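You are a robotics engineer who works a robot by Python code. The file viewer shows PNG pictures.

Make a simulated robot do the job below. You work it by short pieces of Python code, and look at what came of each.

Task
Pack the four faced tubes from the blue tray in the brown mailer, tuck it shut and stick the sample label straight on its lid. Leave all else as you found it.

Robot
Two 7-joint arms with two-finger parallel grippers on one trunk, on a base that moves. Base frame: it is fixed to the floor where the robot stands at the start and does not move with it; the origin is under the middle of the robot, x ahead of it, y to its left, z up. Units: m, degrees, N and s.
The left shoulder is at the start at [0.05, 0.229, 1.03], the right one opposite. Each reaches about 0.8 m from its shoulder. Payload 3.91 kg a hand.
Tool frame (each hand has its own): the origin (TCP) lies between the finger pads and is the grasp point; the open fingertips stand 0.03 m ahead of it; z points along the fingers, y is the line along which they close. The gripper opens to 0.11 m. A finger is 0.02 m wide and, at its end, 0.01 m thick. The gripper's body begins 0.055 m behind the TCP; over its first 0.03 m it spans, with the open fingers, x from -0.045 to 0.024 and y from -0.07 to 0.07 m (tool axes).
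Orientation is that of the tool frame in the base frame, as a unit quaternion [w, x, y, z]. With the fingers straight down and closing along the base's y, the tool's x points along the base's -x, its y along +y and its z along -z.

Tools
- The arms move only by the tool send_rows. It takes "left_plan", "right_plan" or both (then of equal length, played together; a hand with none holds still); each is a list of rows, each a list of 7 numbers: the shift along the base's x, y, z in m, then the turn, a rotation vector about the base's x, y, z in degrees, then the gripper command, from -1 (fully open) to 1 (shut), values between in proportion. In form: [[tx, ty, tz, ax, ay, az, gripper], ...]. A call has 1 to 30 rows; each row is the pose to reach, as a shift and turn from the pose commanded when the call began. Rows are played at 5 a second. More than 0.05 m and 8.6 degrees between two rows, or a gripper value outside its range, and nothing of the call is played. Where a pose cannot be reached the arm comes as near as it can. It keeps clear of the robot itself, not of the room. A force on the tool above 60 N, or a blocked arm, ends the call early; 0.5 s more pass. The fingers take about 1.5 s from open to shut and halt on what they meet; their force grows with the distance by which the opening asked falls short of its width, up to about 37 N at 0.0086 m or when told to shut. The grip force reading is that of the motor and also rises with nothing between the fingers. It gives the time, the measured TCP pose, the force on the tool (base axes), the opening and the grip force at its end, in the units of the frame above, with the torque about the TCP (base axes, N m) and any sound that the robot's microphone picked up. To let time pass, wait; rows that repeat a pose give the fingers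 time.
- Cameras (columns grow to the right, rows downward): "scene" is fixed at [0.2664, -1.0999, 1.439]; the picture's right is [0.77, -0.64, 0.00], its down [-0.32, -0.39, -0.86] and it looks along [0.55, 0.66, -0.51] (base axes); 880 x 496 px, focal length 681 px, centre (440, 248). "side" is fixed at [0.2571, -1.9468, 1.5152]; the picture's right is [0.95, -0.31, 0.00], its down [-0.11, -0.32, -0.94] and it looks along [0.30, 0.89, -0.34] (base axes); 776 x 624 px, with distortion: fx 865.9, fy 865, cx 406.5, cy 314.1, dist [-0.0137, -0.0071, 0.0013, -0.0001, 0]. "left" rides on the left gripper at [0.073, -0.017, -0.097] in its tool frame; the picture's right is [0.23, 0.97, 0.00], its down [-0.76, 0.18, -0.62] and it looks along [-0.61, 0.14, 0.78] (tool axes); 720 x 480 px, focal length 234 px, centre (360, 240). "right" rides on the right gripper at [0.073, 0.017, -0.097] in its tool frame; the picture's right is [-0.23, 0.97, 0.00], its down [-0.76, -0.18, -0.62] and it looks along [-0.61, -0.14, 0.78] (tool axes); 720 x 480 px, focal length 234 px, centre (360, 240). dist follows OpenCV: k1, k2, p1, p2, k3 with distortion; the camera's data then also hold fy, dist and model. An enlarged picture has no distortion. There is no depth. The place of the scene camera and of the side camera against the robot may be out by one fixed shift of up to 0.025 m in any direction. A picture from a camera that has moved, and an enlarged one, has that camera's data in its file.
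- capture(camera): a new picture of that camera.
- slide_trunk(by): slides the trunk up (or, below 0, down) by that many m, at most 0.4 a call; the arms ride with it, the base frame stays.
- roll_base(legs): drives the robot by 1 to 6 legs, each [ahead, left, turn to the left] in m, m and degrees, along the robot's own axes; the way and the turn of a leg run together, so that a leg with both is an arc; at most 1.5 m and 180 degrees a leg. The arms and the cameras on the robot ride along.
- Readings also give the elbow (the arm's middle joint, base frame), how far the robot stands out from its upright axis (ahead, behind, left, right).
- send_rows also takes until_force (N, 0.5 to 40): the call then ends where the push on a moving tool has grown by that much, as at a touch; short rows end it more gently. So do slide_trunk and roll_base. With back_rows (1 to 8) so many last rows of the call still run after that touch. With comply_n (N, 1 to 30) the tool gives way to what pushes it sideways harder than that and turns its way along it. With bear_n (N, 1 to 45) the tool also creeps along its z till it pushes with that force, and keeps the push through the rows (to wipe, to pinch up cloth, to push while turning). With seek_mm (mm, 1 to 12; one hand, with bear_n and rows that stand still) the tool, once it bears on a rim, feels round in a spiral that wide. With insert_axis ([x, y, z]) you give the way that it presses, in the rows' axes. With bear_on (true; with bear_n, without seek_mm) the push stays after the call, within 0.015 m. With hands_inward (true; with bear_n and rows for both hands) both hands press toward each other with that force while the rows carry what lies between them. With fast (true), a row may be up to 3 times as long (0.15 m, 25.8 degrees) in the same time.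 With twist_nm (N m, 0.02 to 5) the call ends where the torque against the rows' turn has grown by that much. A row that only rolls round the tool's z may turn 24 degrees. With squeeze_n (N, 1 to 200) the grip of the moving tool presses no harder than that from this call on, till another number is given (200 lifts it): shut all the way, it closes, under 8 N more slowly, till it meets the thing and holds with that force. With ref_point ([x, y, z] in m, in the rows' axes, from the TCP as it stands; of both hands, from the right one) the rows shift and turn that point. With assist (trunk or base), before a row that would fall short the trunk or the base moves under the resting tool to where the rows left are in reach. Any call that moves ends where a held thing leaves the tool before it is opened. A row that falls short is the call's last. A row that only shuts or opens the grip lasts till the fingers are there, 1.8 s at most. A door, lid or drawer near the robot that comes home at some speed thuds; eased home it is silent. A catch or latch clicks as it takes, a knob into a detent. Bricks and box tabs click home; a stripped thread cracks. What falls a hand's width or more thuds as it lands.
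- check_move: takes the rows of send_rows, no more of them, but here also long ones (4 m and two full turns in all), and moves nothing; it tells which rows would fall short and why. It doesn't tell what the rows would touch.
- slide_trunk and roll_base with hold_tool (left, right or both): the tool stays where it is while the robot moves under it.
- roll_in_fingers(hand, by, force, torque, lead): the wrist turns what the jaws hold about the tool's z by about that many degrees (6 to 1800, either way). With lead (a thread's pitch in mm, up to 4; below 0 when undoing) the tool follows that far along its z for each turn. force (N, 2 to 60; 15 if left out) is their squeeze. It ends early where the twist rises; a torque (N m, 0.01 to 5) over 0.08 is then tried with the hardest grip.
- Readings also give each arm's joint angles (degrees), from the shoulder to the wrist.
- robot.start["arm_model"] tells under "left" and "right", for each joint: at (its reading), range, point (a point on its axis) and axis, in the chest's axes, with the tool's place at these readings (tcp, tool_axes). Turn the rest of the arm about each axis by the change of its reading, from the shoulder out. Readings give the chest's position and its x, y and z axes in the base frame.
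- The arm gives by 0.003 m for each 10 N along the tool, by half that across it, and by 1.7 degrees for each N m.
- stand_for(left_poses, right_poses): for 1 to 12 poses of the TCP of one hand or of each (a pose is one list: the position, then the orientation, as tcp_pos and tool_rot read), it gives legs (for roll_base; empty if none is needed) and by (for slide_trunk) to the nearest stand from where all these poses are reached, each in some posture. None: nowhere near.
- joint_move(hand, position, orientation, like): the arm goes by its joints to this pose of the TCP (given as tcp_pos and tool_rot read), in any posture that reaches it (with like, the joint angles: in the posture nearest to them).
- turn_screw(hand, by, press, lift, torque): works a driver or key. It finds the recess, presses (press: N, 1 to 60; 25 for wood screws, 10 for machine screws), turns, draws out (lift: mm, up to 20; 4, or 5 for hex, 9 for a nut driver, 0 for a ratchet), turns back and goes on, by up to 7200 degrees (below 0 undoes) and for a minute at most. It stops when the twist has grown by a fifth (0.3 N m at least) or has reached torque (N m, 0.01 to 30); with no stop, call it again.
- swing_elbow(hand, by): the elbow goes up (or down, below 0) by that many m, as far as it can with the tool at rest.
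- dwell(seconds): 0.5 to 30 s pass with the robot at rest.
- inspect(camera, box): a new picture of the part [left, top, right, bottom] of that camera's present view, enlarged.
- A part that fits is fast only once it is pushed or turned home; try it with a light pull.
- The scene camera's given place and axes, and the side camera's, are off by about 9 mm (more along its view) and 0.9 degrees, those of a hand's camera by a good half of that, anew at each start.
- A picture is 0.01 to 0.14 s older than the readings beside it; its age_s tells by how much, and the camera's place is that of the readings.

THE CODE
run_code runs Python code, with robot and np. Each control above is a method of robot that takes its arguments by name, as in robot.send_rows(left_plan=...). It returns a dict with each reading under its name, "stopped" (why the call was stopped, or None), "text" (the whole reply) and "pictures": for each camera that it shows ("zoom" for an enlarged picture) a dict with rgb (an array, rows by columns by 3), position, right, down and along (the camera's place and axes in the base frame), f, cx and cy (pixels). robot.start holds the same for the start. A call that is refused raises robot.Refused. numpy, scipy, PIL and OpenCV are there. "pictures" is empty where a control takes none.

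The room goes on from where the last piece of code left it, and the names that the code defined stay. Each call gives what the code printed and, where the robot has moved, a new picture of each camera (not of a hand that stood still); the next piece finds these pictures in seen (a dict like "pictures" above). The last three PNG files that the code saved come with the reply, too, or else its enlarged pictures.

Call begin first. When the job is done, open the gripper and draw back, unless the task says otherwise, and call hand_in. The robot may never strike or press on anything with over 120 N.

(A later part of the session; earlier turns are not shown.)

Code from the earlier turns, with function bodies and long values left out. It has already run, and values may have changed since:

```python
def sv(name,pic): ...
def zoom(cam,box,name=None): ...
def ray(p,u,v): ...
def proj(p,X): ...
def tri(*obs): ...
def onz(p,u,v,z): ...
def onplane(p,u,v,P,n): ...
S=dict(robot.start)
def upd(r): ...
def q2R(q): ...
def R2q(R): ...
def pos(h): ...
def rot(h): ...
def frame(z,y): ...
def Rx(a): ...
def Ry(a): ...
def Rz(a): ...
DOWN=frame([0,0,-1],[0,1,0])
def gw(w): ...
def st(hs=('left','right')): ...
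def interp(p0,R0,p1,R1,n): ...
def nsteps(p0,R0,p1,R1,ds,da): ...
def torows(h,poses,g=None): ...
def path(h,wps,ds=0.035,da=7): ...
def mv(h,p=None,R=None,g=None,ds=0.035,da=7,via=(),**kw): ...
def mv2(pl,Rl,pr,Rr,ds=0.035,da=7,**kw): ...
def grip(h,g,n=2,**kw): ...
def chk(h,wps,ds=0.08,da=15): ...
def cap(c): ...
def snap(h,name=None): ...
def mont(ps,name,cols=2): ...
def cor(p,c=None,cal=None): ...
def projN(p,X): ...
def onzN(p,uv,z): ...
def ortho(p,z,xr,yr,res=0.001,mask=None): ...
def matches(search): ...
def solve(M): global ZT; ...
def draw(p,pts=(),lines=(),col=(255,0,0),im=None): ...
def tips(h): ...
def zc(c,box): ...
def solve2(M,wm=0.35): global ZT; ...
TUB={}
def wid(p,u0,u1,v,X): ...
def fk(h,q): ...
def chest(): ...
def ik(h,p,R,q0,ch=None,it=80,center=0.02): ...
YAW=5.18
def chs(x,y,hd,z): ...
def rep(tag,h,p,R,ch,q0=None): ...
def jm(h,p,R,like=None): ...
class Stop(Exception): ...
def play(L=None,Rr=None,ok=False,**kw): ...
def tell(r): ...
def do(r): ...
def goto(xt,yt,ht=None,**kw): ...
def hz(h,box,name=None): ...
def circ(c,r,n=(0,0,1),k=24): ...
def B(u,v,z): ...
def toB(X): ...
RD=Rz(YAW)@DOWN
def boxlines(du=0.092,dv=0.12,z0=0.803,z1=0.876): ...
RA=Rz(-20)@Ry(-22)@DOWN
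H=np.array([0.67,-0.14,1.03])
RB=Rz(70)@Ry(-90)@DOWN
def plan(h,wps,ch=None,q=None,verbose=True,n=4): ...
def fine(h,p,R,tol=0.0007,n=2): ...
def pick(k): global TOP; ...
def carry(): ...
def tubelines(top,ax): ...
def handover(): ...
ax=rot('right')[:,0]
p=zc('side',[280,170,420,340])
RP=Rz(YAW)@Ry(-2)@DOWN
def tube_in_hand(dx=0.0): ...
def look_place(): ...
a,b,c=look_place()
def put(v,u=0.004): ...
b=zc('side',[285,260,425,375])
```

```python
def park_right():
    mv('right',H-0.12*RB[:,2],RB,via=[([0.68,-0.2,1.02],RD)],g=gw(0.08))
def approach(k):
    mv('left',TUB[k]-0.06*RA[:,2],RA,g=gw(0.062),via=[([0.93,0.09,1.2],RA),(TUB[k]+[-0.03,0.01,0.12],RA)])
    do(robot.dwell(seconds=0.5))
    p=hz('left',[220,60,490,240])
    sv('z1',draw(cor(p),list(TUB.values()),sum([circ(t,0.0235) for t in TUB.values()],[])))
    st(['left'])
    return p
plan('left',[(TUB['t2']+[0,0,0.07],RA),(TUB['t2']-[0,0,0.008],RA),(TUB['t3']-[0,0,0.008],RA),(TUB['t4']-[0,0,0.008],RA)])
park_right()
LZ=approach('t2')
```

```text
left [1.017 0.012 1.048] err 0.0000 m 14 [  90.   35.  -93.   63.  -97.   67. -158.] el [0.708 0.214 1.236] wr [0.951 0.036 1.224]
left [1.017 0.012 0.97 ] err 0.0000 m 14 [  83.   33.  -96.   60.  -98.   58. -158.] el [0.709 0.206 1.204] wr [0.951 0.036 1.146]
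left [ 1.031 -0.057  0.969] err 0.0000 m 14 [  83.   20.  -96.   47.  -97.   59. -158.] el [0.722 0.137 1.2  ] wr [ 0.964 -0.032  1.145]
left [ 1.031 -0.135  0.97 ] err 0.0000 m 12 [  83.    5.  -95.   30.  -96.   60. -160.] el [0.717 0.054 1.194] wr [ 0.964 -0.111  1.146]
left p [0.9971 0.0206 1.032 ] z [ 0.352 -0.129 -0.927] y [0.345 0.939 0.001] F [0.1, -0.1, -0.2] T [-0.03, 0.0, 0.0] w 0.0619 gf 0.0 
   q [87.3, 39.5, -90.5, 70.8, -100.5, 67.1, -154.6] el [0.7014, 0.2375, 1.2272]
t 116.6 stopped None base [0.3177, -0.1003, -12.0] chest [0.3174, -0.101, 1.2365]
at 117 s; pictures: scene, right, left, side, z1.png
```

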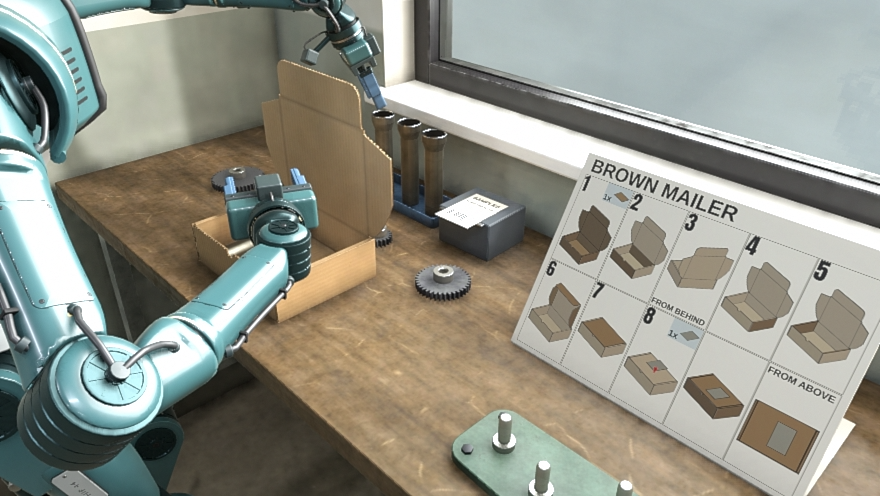

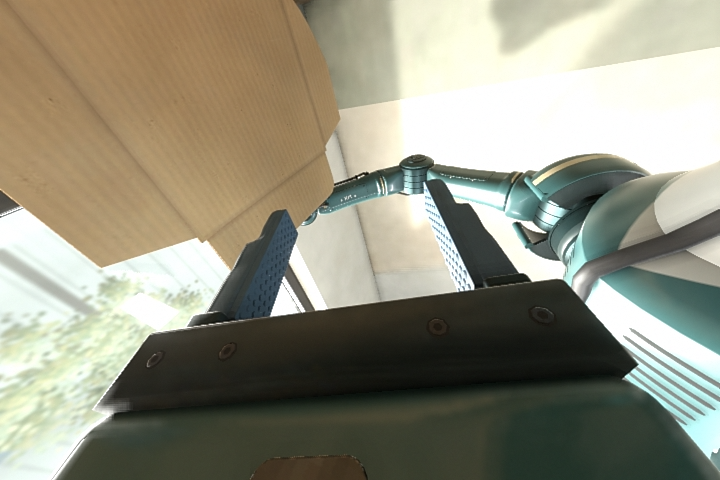

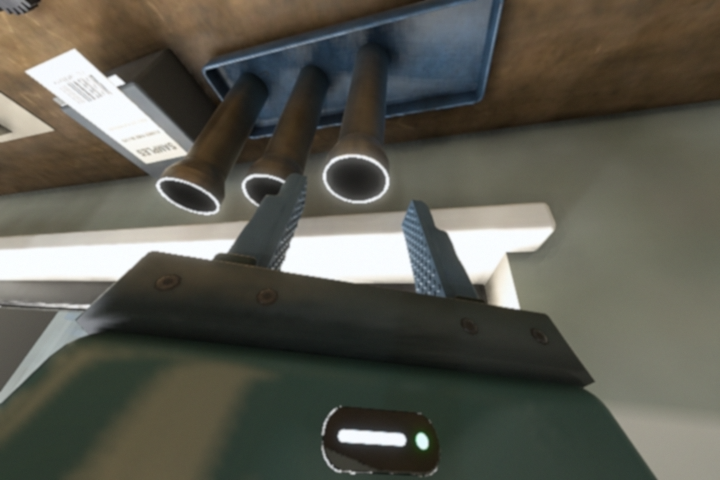

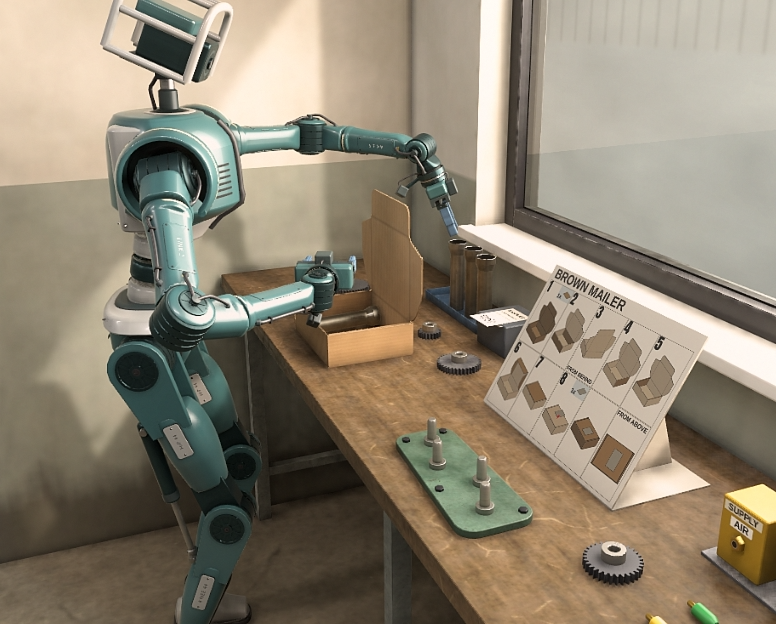

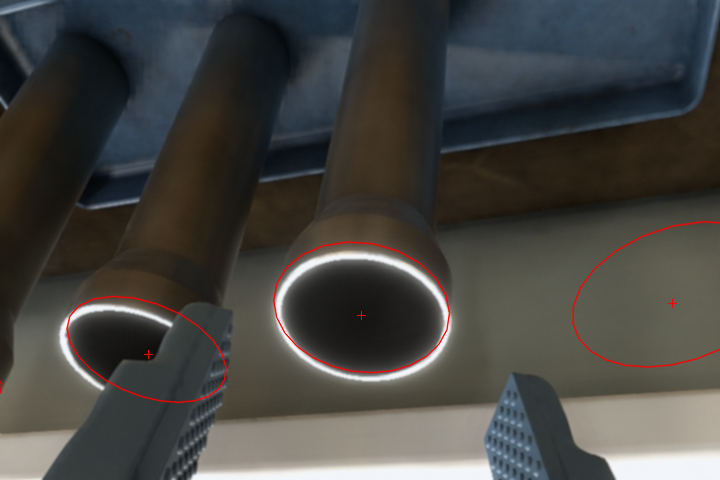

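```python
TUB['t2']=onz(cor(LZ),362,322,0.978);print(TUB['t2'])
pick('t2')
carry()
st(['right'])
handover()
```

```text
[1.0197 0.0115 0.978 ]
at [-0.0008 -0.     -0.0081] [-0.2, 0.2, -0.3]
left p [1.0188 0.0114 0.9698] z [ 0.352 -0.129 -0.927] y [0.345 0.939 0.001] F [0.1, 0.5, 0.4] T [0.04, -0.03, 0.04] w 0.0461 gf 29.8 
   q [81.1, 33.4, -91.1, 59.7, -101.3, 60.3, -158.8] el [0.709, 0.2055, 1.194]
t 121.6 stopped None base [0.3177, -0.1003, -12.0] chest [0.3174, -0.101, 1.2365]
left p [1.0184 0.0117 1.019 ] z [ 0.352 -0.13  -0.927] y [ 0.344  0.939 -0.001] F [-0.4, 0.3, -3.2] T [0.01, 0.01, 0.01] w 0.046 gf 28.9 
   q [85.7, 34.6, -89.8, 61.9, -99.8, 65.7, -158.8] el [0.7102, 0.2129, 1.217]
t 123.4 stopped None base [0.3177, -0.1003, -12.0] chest [0.3177, -0.1009, 1.2365]
right p [ 0.6315 -0.2529  1.0285] z [ 0.344  0.939 -0.008] y [-0.939  0.344 -0.005] F [-0.3, -0.6, -0.3] T [-0.01, 0.0, -0.02] w 0.0801 gf 0.0 
   q [11.0, 56.8, -41.2, 120.9, 142.8, -34.3, -96.1] el [0.3157, -0.5931, 1.0652]
t 131.3 stopped None base [0.3177, -0.1003, -12.0] chest [0.3195, -0.1034, 1.2378]
off [-0.     -0.0003  0.014 ]
left p [ 0.6704 -0.1379  1.1089] z [ 0.352 -0.123 -0.928] y [0.335 0.942 0.003] F [1.0, -0.7, -3.6] T [0.04, -0.11, 0.02] w 0.046 gf 30.0 
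   q [103.7, 25.2, -91.8, 128.8, -99.5, 87.9, -83.3] el [0.711, 0.1637, 1.304]
right p [ 0.6658 -0.1499  1.0298] z [ 0.344  0.939 -0.008] y [-0.939  0.344 -0.005] F [-0.1, 0.3, 0.0] T [-0.12, 0.05, -0.03] w 0.0349 gf 29.2 
   q [28.6, 42.2, -61.2, 117.8, 125.7, -19.6, -80.7] el [0.3996, -0.5539, 1.0291]
t 136.5 stopped None base [0.3177, -0.1003, -12.0] chest [0.3195, -0.1034, 1.2375]
left p [0.799  0.1013 1.2188] z [ 0.355 -0.133 -0.925] y [ 0.338  0.941 -0.006] F [0.2, -0.4, -0.9] T [0.0, -0.01, 0.01] w 0.0752 gf 0.0 
   q [108.8, 69.6, -80.0, 116.4, -85.7, 94.4, -140.0] el [0.5909, 0.3623, 1.2799]
right p [ 0.666  -0.1502  1.0294] z [ 0.344  0.939 -0.008] y [-0.939  0.344 -0.005] F [0.3, 0.4, 0.5] T [-0.08, 0.01, 0.02] w 0.0349 gf 29.2 
   q [29.1, 42.4, -61.6, 118.1, 125.5, -19.3, -80.1] el [0.4022, -0.5548, 1.0278]
t 141.3 stopped None base [0.3177, -0.1003, -12.0] chest [0.3179, -0.1027, 1.2357]
at 141 s; pictures: scene, right, left, side
```

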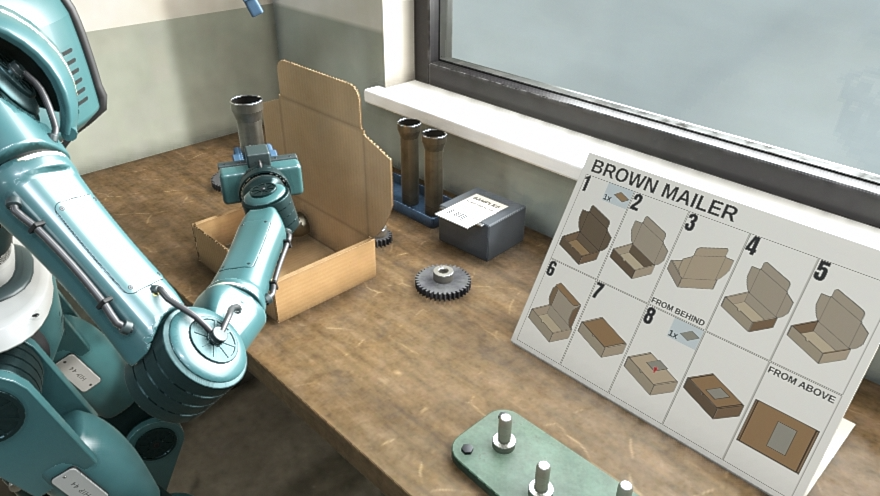

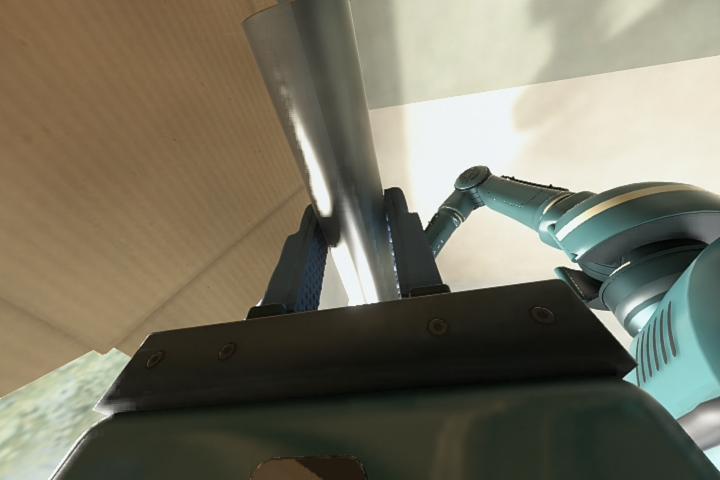

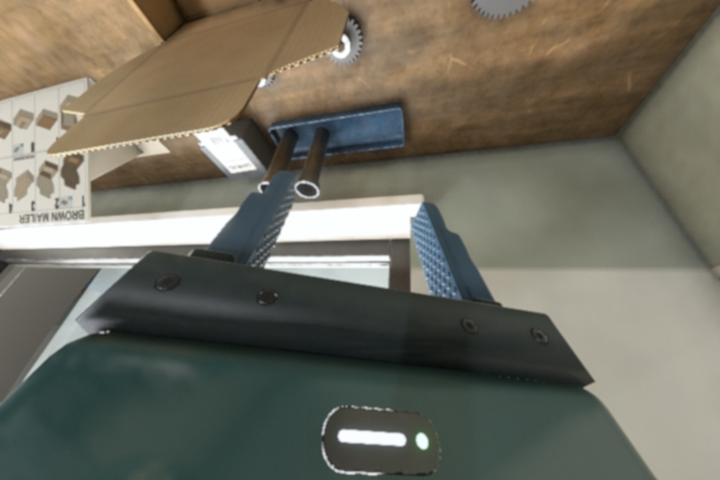

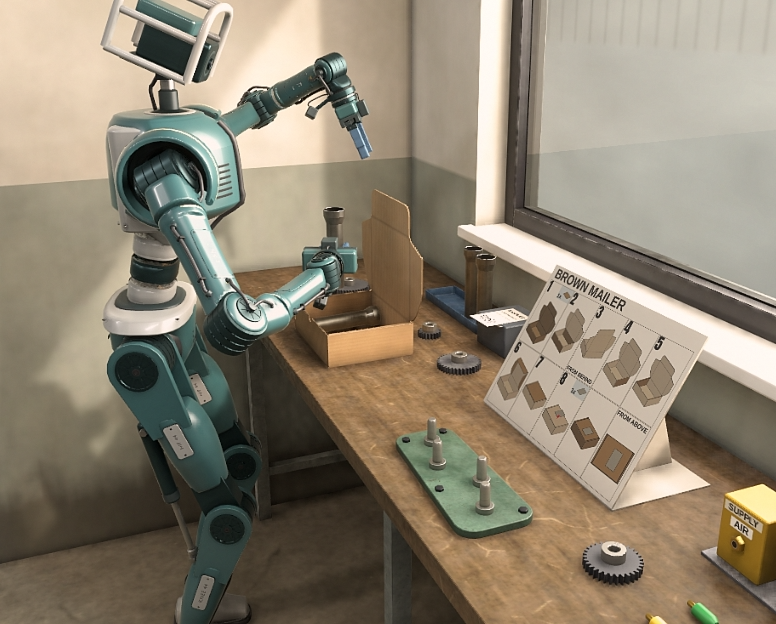

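```python
def above(v):
    mv('right',B(-0.02,-0.02,1.0),RP,da=6,ds=0.025)
    mv('right',B(-0.005,v,0.925),RP,via=[(B(-0.02,v,0.96),RP)],ds=0.025)
    fine('right',B(-0.002,v,0.92),RP)
    st(['right']);print(toB(pos('right')))
    top,ax=tube_in_hand()
    b=zc('side',[285,260,425,375]);sv('z2',draw(cor(b),lines=tubelines(top,ax)+boxlines(0.094)))
above(0.026)
```

```text
right p [ 0.7027 -0.0972  0.9195] z [ 0.036  0.004 -0.999] y [-0.094  0.996  0.   ] F [-0.8, 0.7, -0.1] T [0.02, 0.02, -0.02] w 0.0349 gf 29.0 
   q [60.4, 0.8, -81.7, 88.7, 58.2, -95.3, 66.4] el [0.5873, -0.3773, 1.0907]
t 149.2 stopped None base [0.3177, -0.1003, -12.0] chest [0.3185, -0.1035, 1.2388]
[-0.002   0.0263  0.9195]
at 149 s; pictures: scene, right, side, z2.png
```

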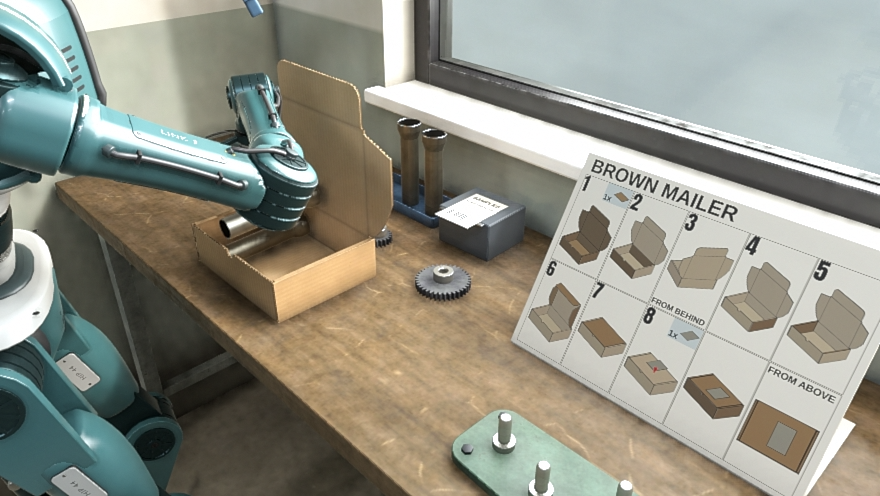

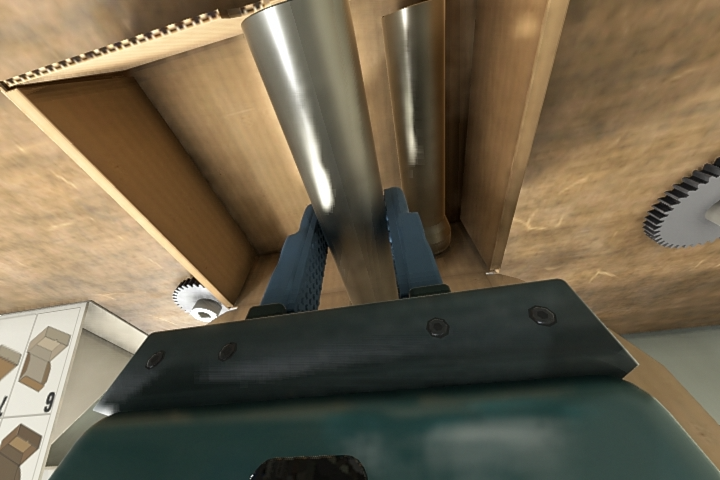

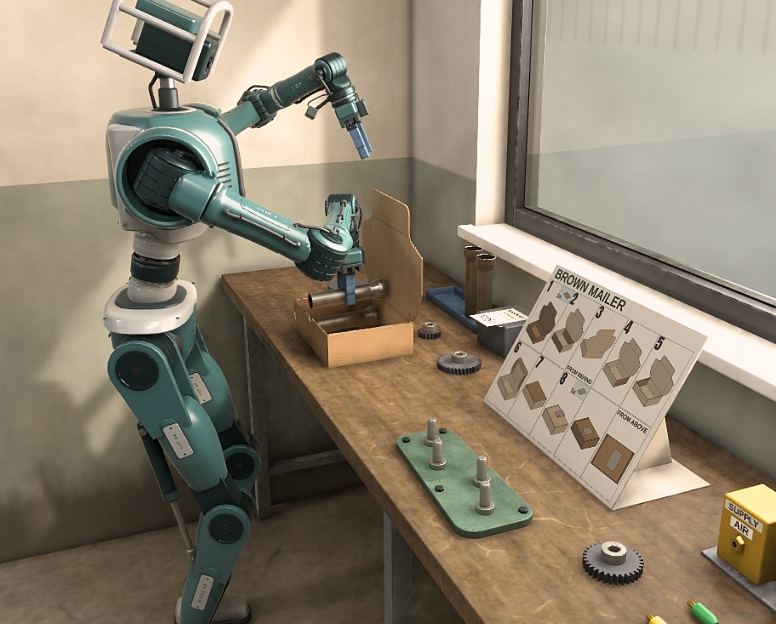

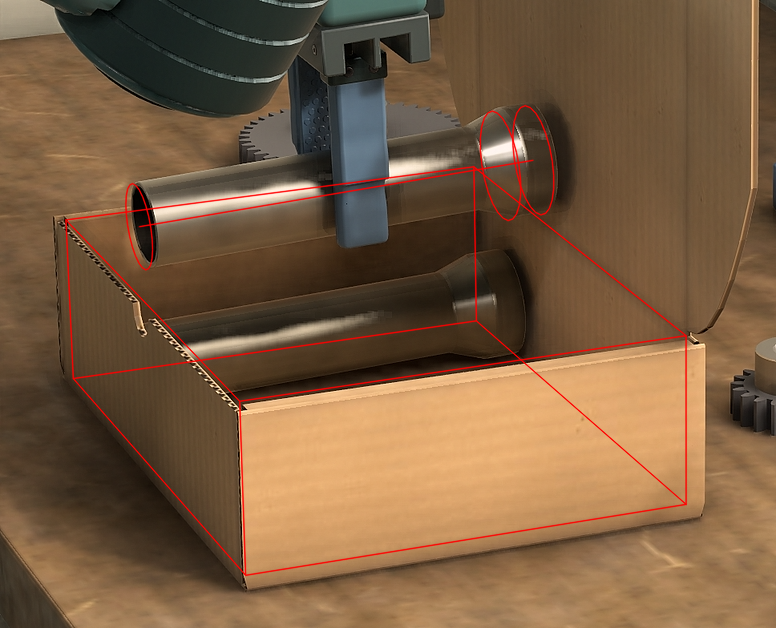

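```python
put(0.026,u=0.003)
p=snap('right','z2')
park_right()
LZ=approach('t3')
```

```text
None [0.0005 0.0264 0.848 ] [0.8, 0.4, 0.3]
  >> stopped in row 6 (right hand): the force on the tool changed by as much as was asked; the commanded pose now lies on the row's line, as far along as the tool got
stopped in row 6 (right hand): the force on the tool changed by as much as was asked; the commanded pose now lies on the row's line, as far along as the tool got [0.002  0.028  0.8377] [-0.2, -0.9, -0.4] [-0.02, 0.02, 0.03]
0.0408 [0.4, -1.2, -0.4]
left p [ 1.0088 -0.0481  1.034 ] z [ 0.352 -0.129 -0.927] y [ 0.338  0.941 -0.003] F [-0.2, 0.0, 0.4] T [0.01, 0.0, 0.03] w 0.0618 gf 0.3 
   q [87.0, 27.8, -89.8, 61.4, -101.9, 68.1, -151.8] el [0.7188, 0.1764, 1.224]
t 168.3 stopped None base [0.3177, -0.1003, -12.0] chest [0.3181, -0.1014, 1.2364]
at 168 s; pictures: scene, right, left, side, z2.png, z1.png
```

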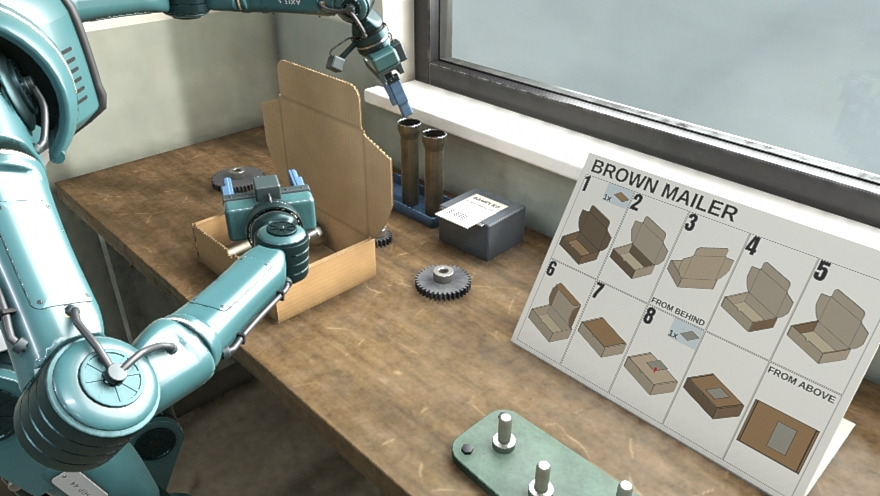

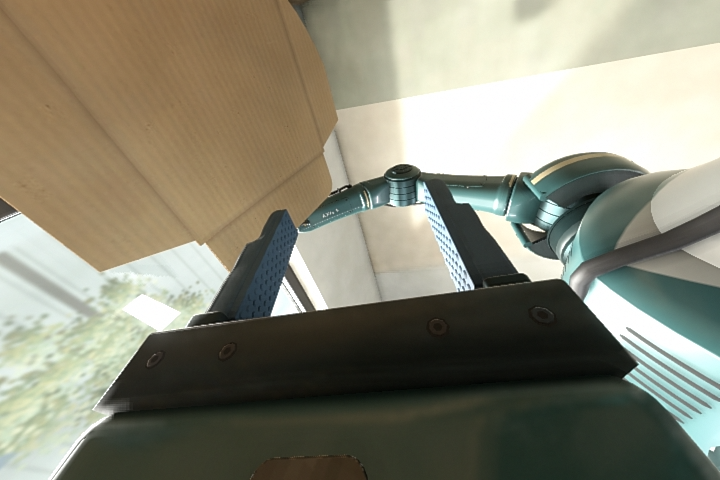

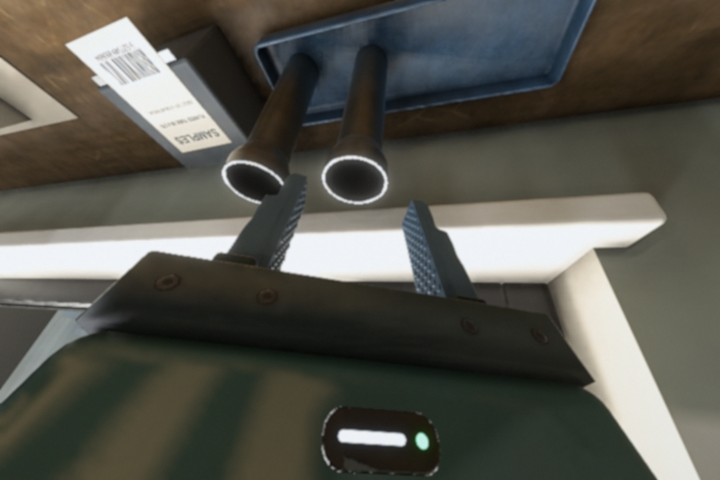

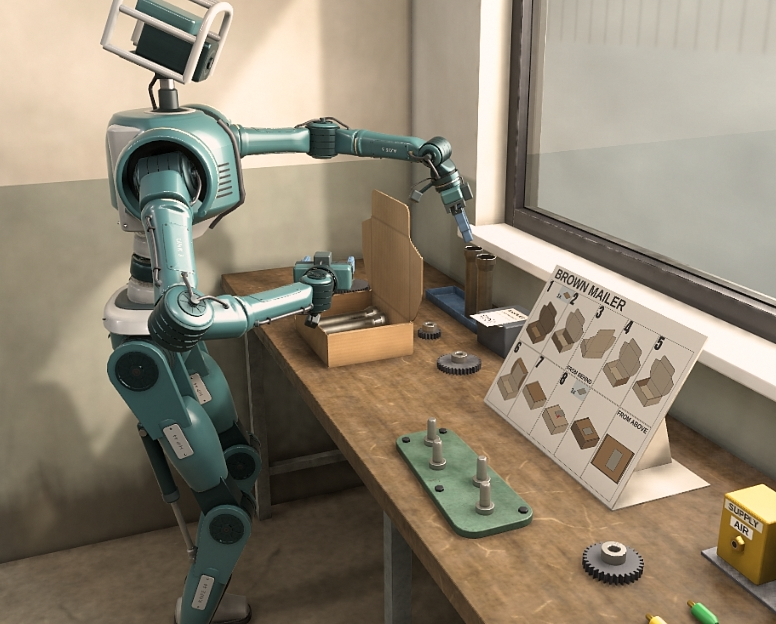

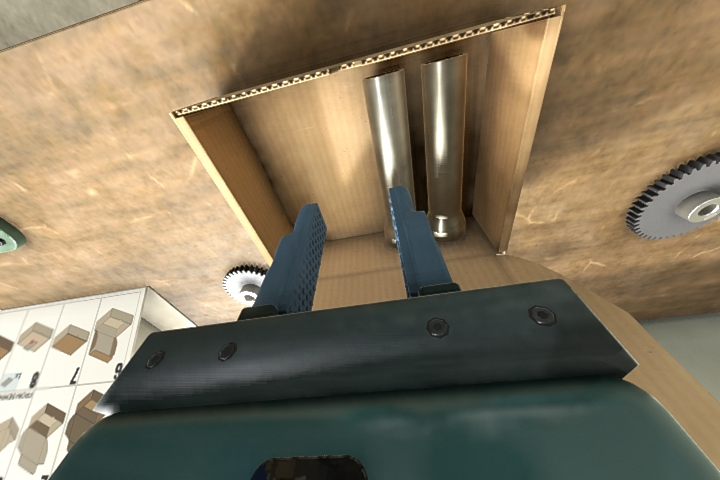

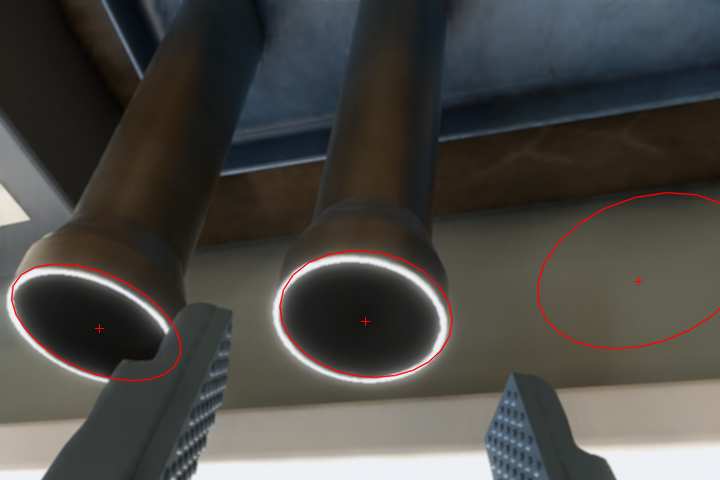

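```python
TUB['t3']=onz(cor(LZ),361,326,0.978);TUB['t4']=onz(cor(LZ),96,332,0.978);print(TUB['t3'],TUB['t4'])
pick('t3')
carry()
handover()
above(-0.026)
```

```text
[ 1.0321 -0.0579  0.978 ] [ 1.0317 -0.1368  0.978 ]
at [ 0.0005  0.0011 -0.008 ] [0.1, -0.3, -0.8]
left p [ 1.0324 -0.0571  0.9699] z [ 0.358 -0.12  -0.926] y [0.336 0.942 0.008] F [-0.1, -0.9, 0.2] T [0.01, 0.0, 0.0] w 0.0468 gf 29.0 
   q [81.1, 20.4, -90.5, 47.2, -102.4, 61.1, -157.7] el [0.7195, 0.1385, 1.1889]
t 172.8 stopped None base [0.3177, -0.1003, -12.0] chest [0.3181, -0.1014, 1.2364]
left p [ 1.0321 -0.0571  1.0182] z [ 0.355 -0.131 -0.925] y [ 0.338  0.941 -0.004] F [0.1, -0.1, -3.1] T [-0.02, 0.03, -0.03] w 0.0468 gf 29.3 
   q [85.5, 22.2, -89.3, 50.4, -100.9, 65.8, -157.3] el [0.723, 0.1473, 1.214]
t 174.6 stopped None base [0.3177, -0.1003, -12.0] chest [0.3185, -0.1014, 1.2364]
off [0.0011 0.0004 0.0138]
left p [ 0.6682 -0.14    1.1111] z [ 0.35  -0.128 -0.928] y [0.345 0.939 0.001] F [-0.2, 0.7, -2.2] T [-0.15, 0.11, -0.1] w 0.0468 gf 28.8 
   q [103.4, 25.0, -91.1, 129.0, -99.5, 88.3, -83.5] el [0.7151, 0.1632, 1.3034]
right p [ 0.6636 -0.1534  1.0327] z [ 0.344  0.939 -0.008] y [-0.939  0.344  0.006] F [-1.0, -0.6, -0.8] T [0.19, -0.17, 0.09] w 0.0351 gf 27.8 
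   q [28.6, 43.2, -61.3, 118.9, 125.9, -19.2, -80.1] el [0.3959, -0.5555, 1.0348]
t 188.8 stopped None base [0.3177, -0.1003, -12.0] chest [0.3183, -0.1018, 1.2372]
left p [0.8002 0.1007 1.218 ] z [ 0.358 -0.129 -0.925] y [ 0.336  0.942 -0.002] F [-0.5, -0.1, -0.3] T [0.0, -0.01, 0.0] w 0.0749 gf 0.0 
   q [108.5, 69.6, -80.0, 116.8, -86.1, 94.3, -139.7] el [0.588, 0.3659, 1.2777]
right p [ 0.6626 -0.1541  1.0326] z [ 0.344  0.939 -0.008] y [-0.939  0.344  0.006] F [0.9, -0.2, -0.7] T [-0.03, 0.01, -0.01] w 0.0351 gf 27.6 
   q [28.8, 43.3, -61.5, 119.0, 125.8, -19.0, -79.8] el [0.3961, -0.5574, 1.0328]
t 193.5 stopped None base [0.3177, -0.1003, -12.0] chest [0.3175, -0.1025, 1.2358]
right p [ 0.7086 -0.1491  0.9199] z [ 0.032  0.011 -0.999] y [-0.086  0.996  0.009] F [0.3, -0.8, 0.2] T [0.02, -0.01, -0.04] w 0.0351 gf 27.6 
   q [61.0, 9.5, -80.9, 94.3, 60.3, -94.2, 64.0] el [0.578, -0.4245, 1.0891]
t 201.0 stopped None base [0.3177, -0.1003, -12.0] chest [0.318, -0.1013, 1.2364]
[-0.0008 -0.026   0.9199]
at 201 s; pictures: scene, right, left, side, z2.png
```

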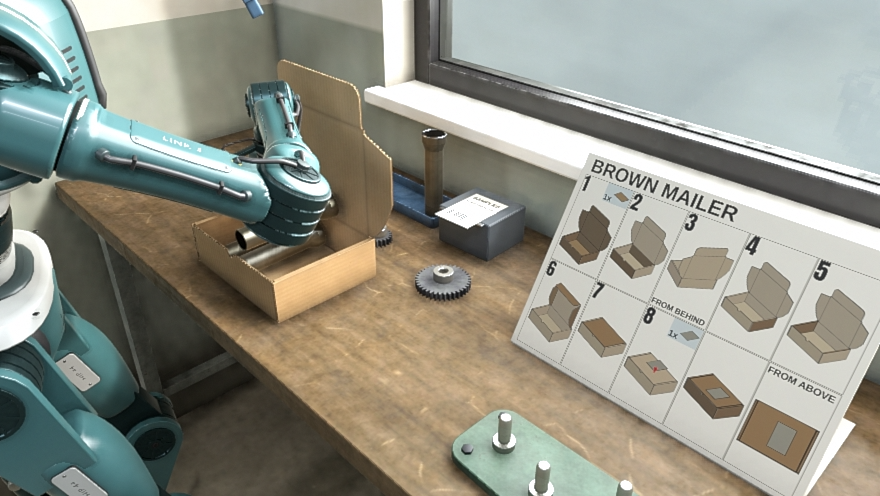

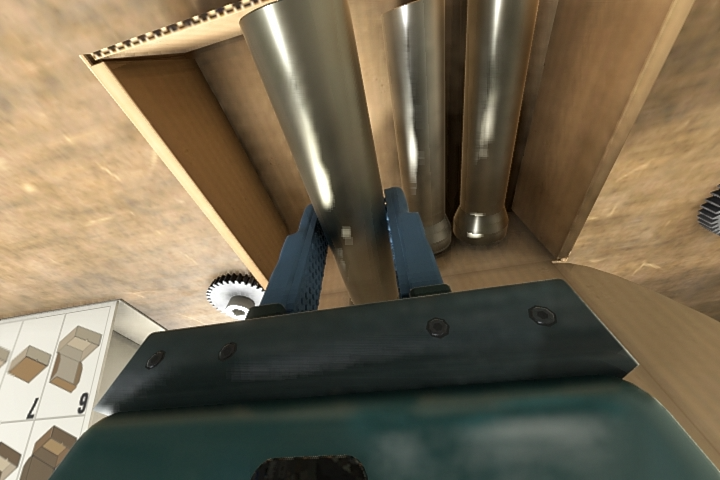

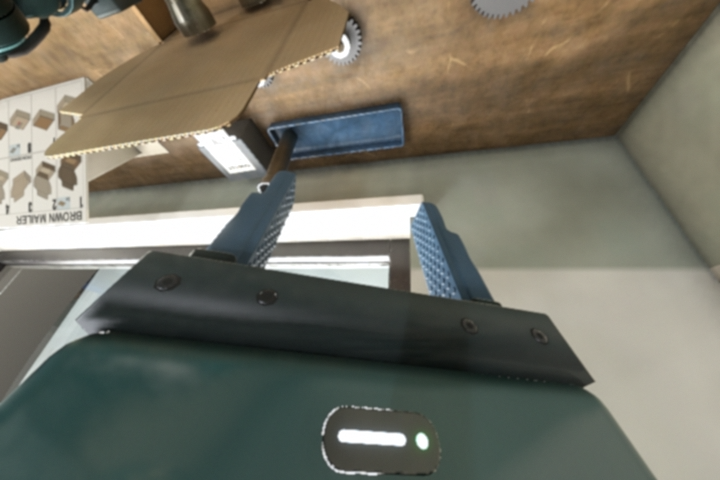

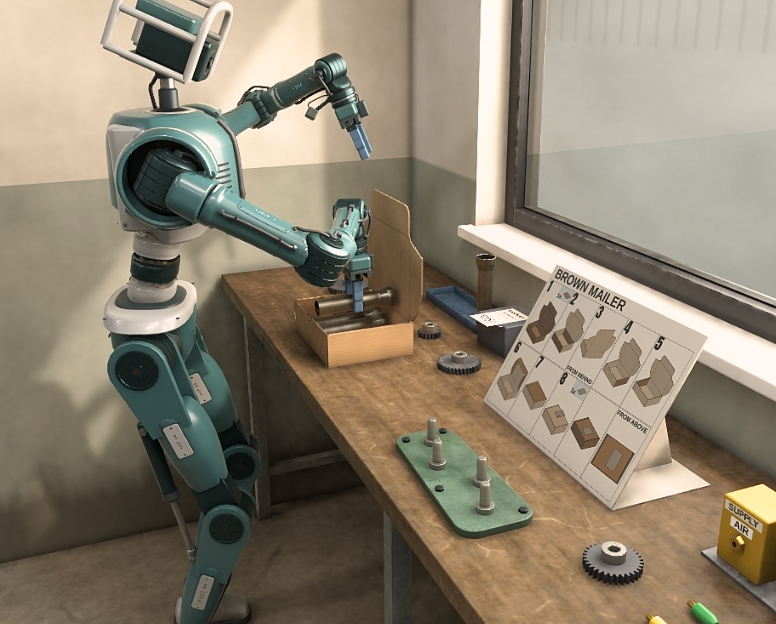

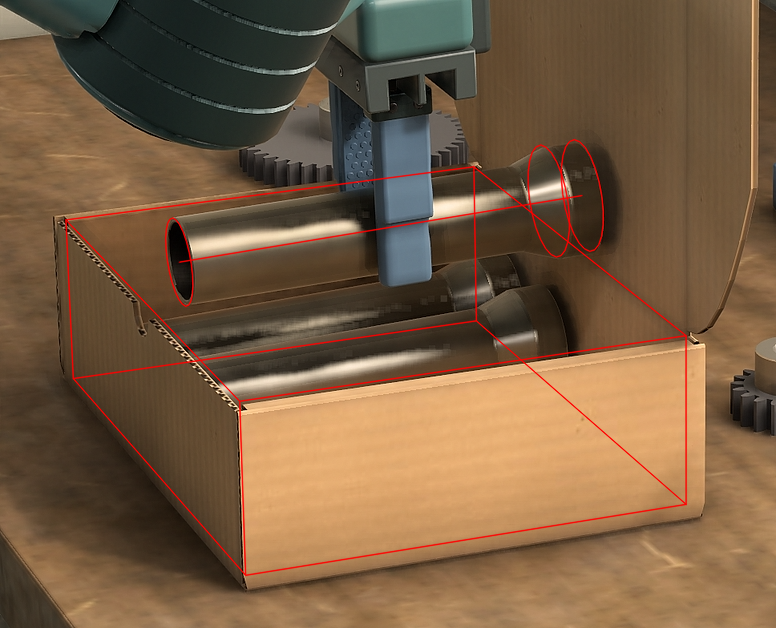

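```python
put(-0.026,u=0.004)
p=snap('right','z2')
park_right()
for ch in (chs(0.312,-0.08,-24,1.27),chs(0.312,-0.10,-24,1.27)):
    plan('left',[(TUB['t4']+[0,0,0.07],RA),(TUB['t4']-[0,0,0.008],RA),([0.96,0.1,1.15],RA),([0.87,0.09,1.26],RA),([0.76,0.07,1.26],RA),([0.69,-0.03,1.2],RA),(H+[0,0,0.08],RA)],ch)
    plan('right',[(H,RB),(B(-0.02,-0.02,1.0),RP),(B(0,-0.078,0.835),RP)],ch)
```

```text
None [ 0.     -0.0237  0.8477] [-0.7, 0.1, -0.5]
  >> stopped in row 6 (right hand): the force on the tool changed by as much as was asked; the commanded pose now lies on the row's line, as far along as the tool got
stopped in row 6 (right hand): the force on the tool changed by as much as was asked; the commanded pose now lies on the row's line, as far along as the tool got [ 0.0042 -0.0243  0.8376] [-1.3, 1.4, -0.4] [0.04, -0.21, 0.0]
0.0404 [0.0, 0.6, 1.1]
left [ 1.032 -0.137  1.048] err 0.0000 m 26 [  87.   27.  -93.   54. -102.   66. -146.] el [0.761 0.107 1.253] wr [ 0.965 -0.113  1.224]
left [ 1.032 -0.137  0.97 ] err 0.0000 m 25 [  80.   24.  -96.   48. -102.   57. -147.] el [0.756 0.092 1.217] wr [ 0.965 -0.113  1.146]
left [0.96 0.1  1.15] err 0.0000 m 19 [ 100.   72.  -93.   94.  -96.   77. -153.] el [0.673 0.325 1.289] wr [0.893 0.124 1.326]
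left [0.87 0.09 1.26] err 0.0000 m 19 [ 114.   75.  -86.  108.  -89.   96. -143.] el [0.652 0.342 1.311] wr [0.803 0.114 1.436]
left [0.76 0.07 1.26] err 0.0000 m 14 [ 121.   80.  -85.  130.  -80.  101. -126.] el [0.63  0.36  1.309] wr [0.693 0.094 1.436]
left [ 0.69 -0.03  1.2 ] err 0.0000 m 1 [119.  61. -92. 143. -84.  91. -94.] el [0.692 0.286 1.352] wr [ 0.623 -0.006  1.376]
left [ 0.67 -0.14  1.11] err 0.0000 m 9 [ 108.   32. -103.  135. -103.   83.  -73.] el [0.749 0.139 1.351] wr [ 0.603 -0.116  1.286]
right [ 0.67 -0.14  1.03] err 0.0000 m 42 [ 24.  23. -54. 102. 115. -40. -79.] el [ 0.341 -0.461  1.01 ] wr [ 0.605 -0.319  1.03 ]
right [ 0.689 -0.145  1.   ] err 0.0000 m 10 [  60.   -2.  -74.   91.   57. -105.   55.] el [ 0.523 -0.39   1.118] wr [ 0.682 -0.145  1.19 ]
right [ 0.714 -0.201  0.835] err 0.0000 m 26 [ 54.   3. -88.  72.  54. -78.  43.] el [ 0.498 -0.407  1.089] wr [ 0.707 -0.201  1.025]
left [ 1.032 -0.137  1.048] err 0.0000 m 26 [  87.   31.  -93.   58. -102.   66. -146.] el [0.76  0.106 1.254] wr [ 0.965 -0.113  1.224]
left [ 1.032 -0.137  0.97 ] err 0.0000 m 26 [  80.   28.  -96.   52. -103.   57. -146.] el [0.757 0.092 1.219] wr [ 0.965 -0.113  1.146]
left [0.96 0.1  1.15] err 0.0000 m 16 [ 100.   74.  -92.   93.  -96.   77. -156.] el [0.664 0.315 1.287] wr [0.893 0.124 1.326]
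left [0.87 0.09 1.26] err 0.0000 m 18 [ 114.   78.  -85.  108.  -89.   97. -146.] el [0.642 0.331 1.305] wr [0.803 0.114 1.436]
left [0.76 0.07 1.26] err 0.0000 m 13 [ 120.   84.  -82.  130.  -80.  102. -129.] el [0.616 0.35  1.299] wr [0.693 0.094 1.436]
left [ 0.69 -0.03  1.2 ] err 0.0042 m 0 [118.  66. -89. 144. -84.  93. -97.] el [0.68  0.287 1.338] wr [ 0.626 -0.006  1.378]
left [ 0.67 -0.14  1.11] err 0.0000 m 6 [ 107.   37. -102.  138. -104.   84.  -74.] el [0.748 0.142 1.342] wr [ 0.603 -0.116  1.286]
right [ 0.67 -0.14  1.03] err 0.0000 m 42 [ 25.  22. -57. 102. 113. -37. -78.] el [ 0.349 -0.475  1.009] wr [ 0.605 -0.319  1.03 ]
right [ 0.689 -0.145  1.   ] err 0.0000 m 7 [  56.   -7.  -71.   89.   52. -108.   53.] el [ 0.521 -0.384  1.103] wr [ 0.682 -0.145  1.19 ]
right [ 0.714 -0.201  0.835] err 0.0000 m 23 [ 52.  -0. -86.  70.  51. -80.  43.] el [ 0.498 -0.41   1.081] wr [ 0.707 -0.201  1.025]
at 217 s; pictures: scene, right, side, z2.png
```

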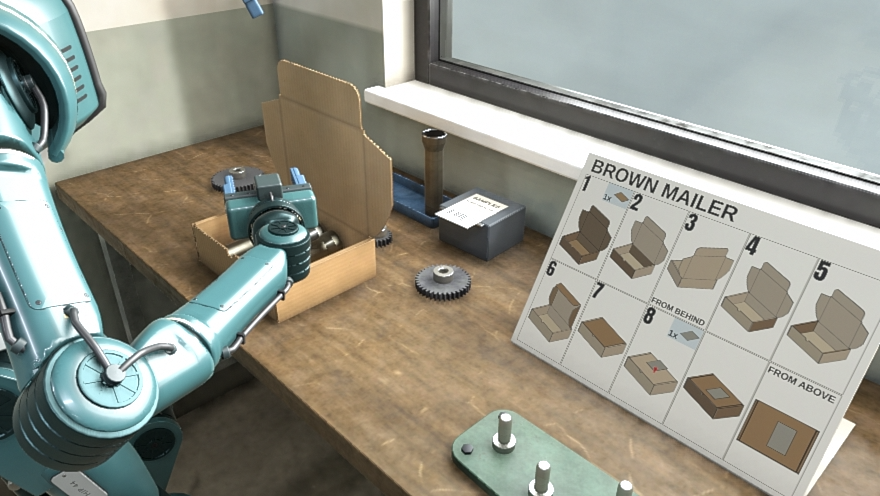

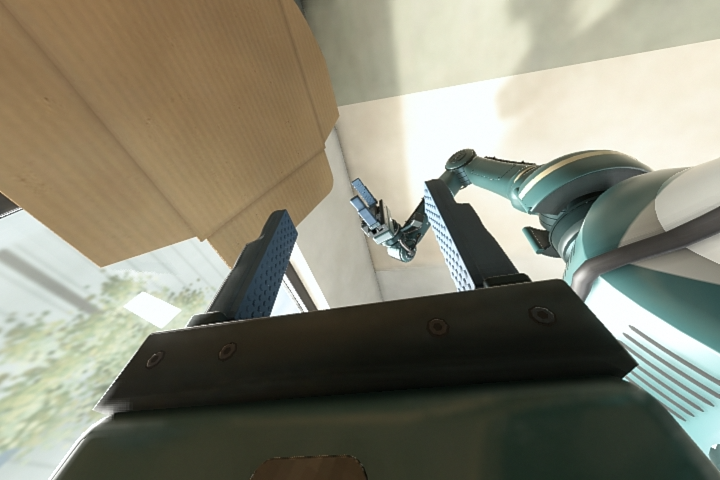

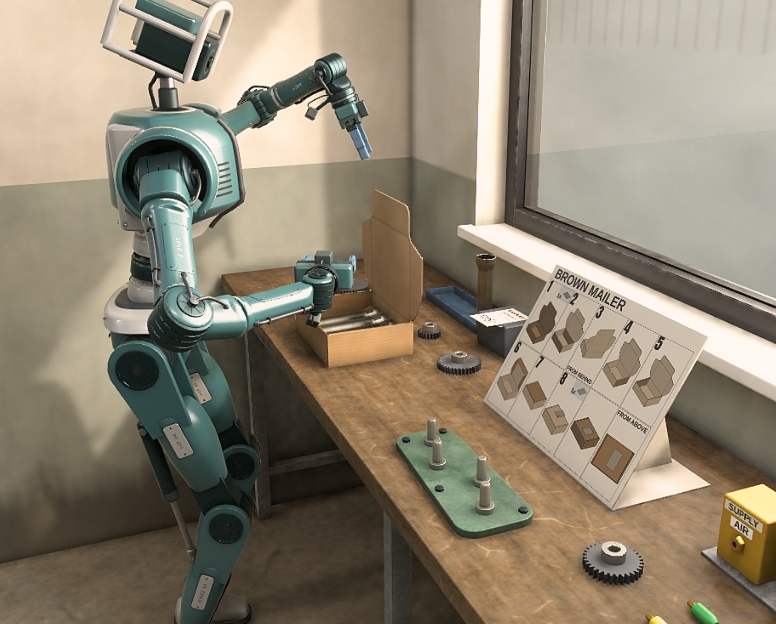

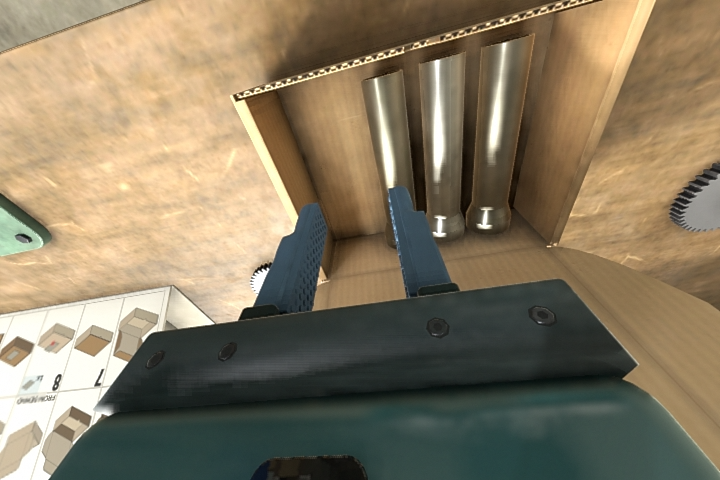

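```python
do(robot.slide_trunk(by=0.03))
do(robot.roll_base(legs=[[-0.01,0,0],[0,0,-11]]))
st()
LZ=approach('t4')
```

```text
>> stopped in leg 2: the robot was blocked (the scanner: something stands in the base's way); the commanded pose is now the measured one
left p [0.8106 0.045  1.246 ] z [ 0.342 -0.168 -0.925] y [0.443 0.897 0.   ] F [-0.4, -0.2, 0.1] T [-0.04, 0.0, 0.04] w 0.0749 gf 0.1 
   q [108.6, 69.5, -79.9, 116.8, -86.1, 94.5, -139.5] el [0.6337, 0.33, 1.309]
right p [ 0.6002 -0.2853  1.0613] z [0.452 0.892 0.002] y [-0.892  0.452  0.006] F [-0.4, -0.4, 0.0] T [0.0, -0.01, 0.0] w 0.0804 gf 0.1 
   q [10.3, 56.6, -40.0, 121.6, 142.5, -34.3, -95.0] el [0.2477, -0.5827, 1.0894]
t 221.1 stopped stopped in leg 2: the robot was blocked (the scanner: something stands in the base's way); the commanded pose is now the measured one base [0.3068, -0.101, -18.8] chest [0.3093, -0.1, 1.2655]
Traceback (most recent call last):
  File "code34", line 3, in <module>
    do(robot.roll_base(legs=[[-0.01,0,0],[0,0,-11]]))
    ~~^^^^^^^^^^^^^^^^^^^^^^^^^^^^^^^^^^^^^^^^^^^^^^^
  File "code17", line 22, in do
    if r['stopped']: st();raise Stop(r['stopped'])
                          ^^^^^^^^^^^^^^^^^^^^^^^^
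Stop: stopped in leg 2: the robot was blocked (the scanner: something stands in the base's way); the commanded pose is now the measured one
at 221 s; pictures: scene, right, left, side
```

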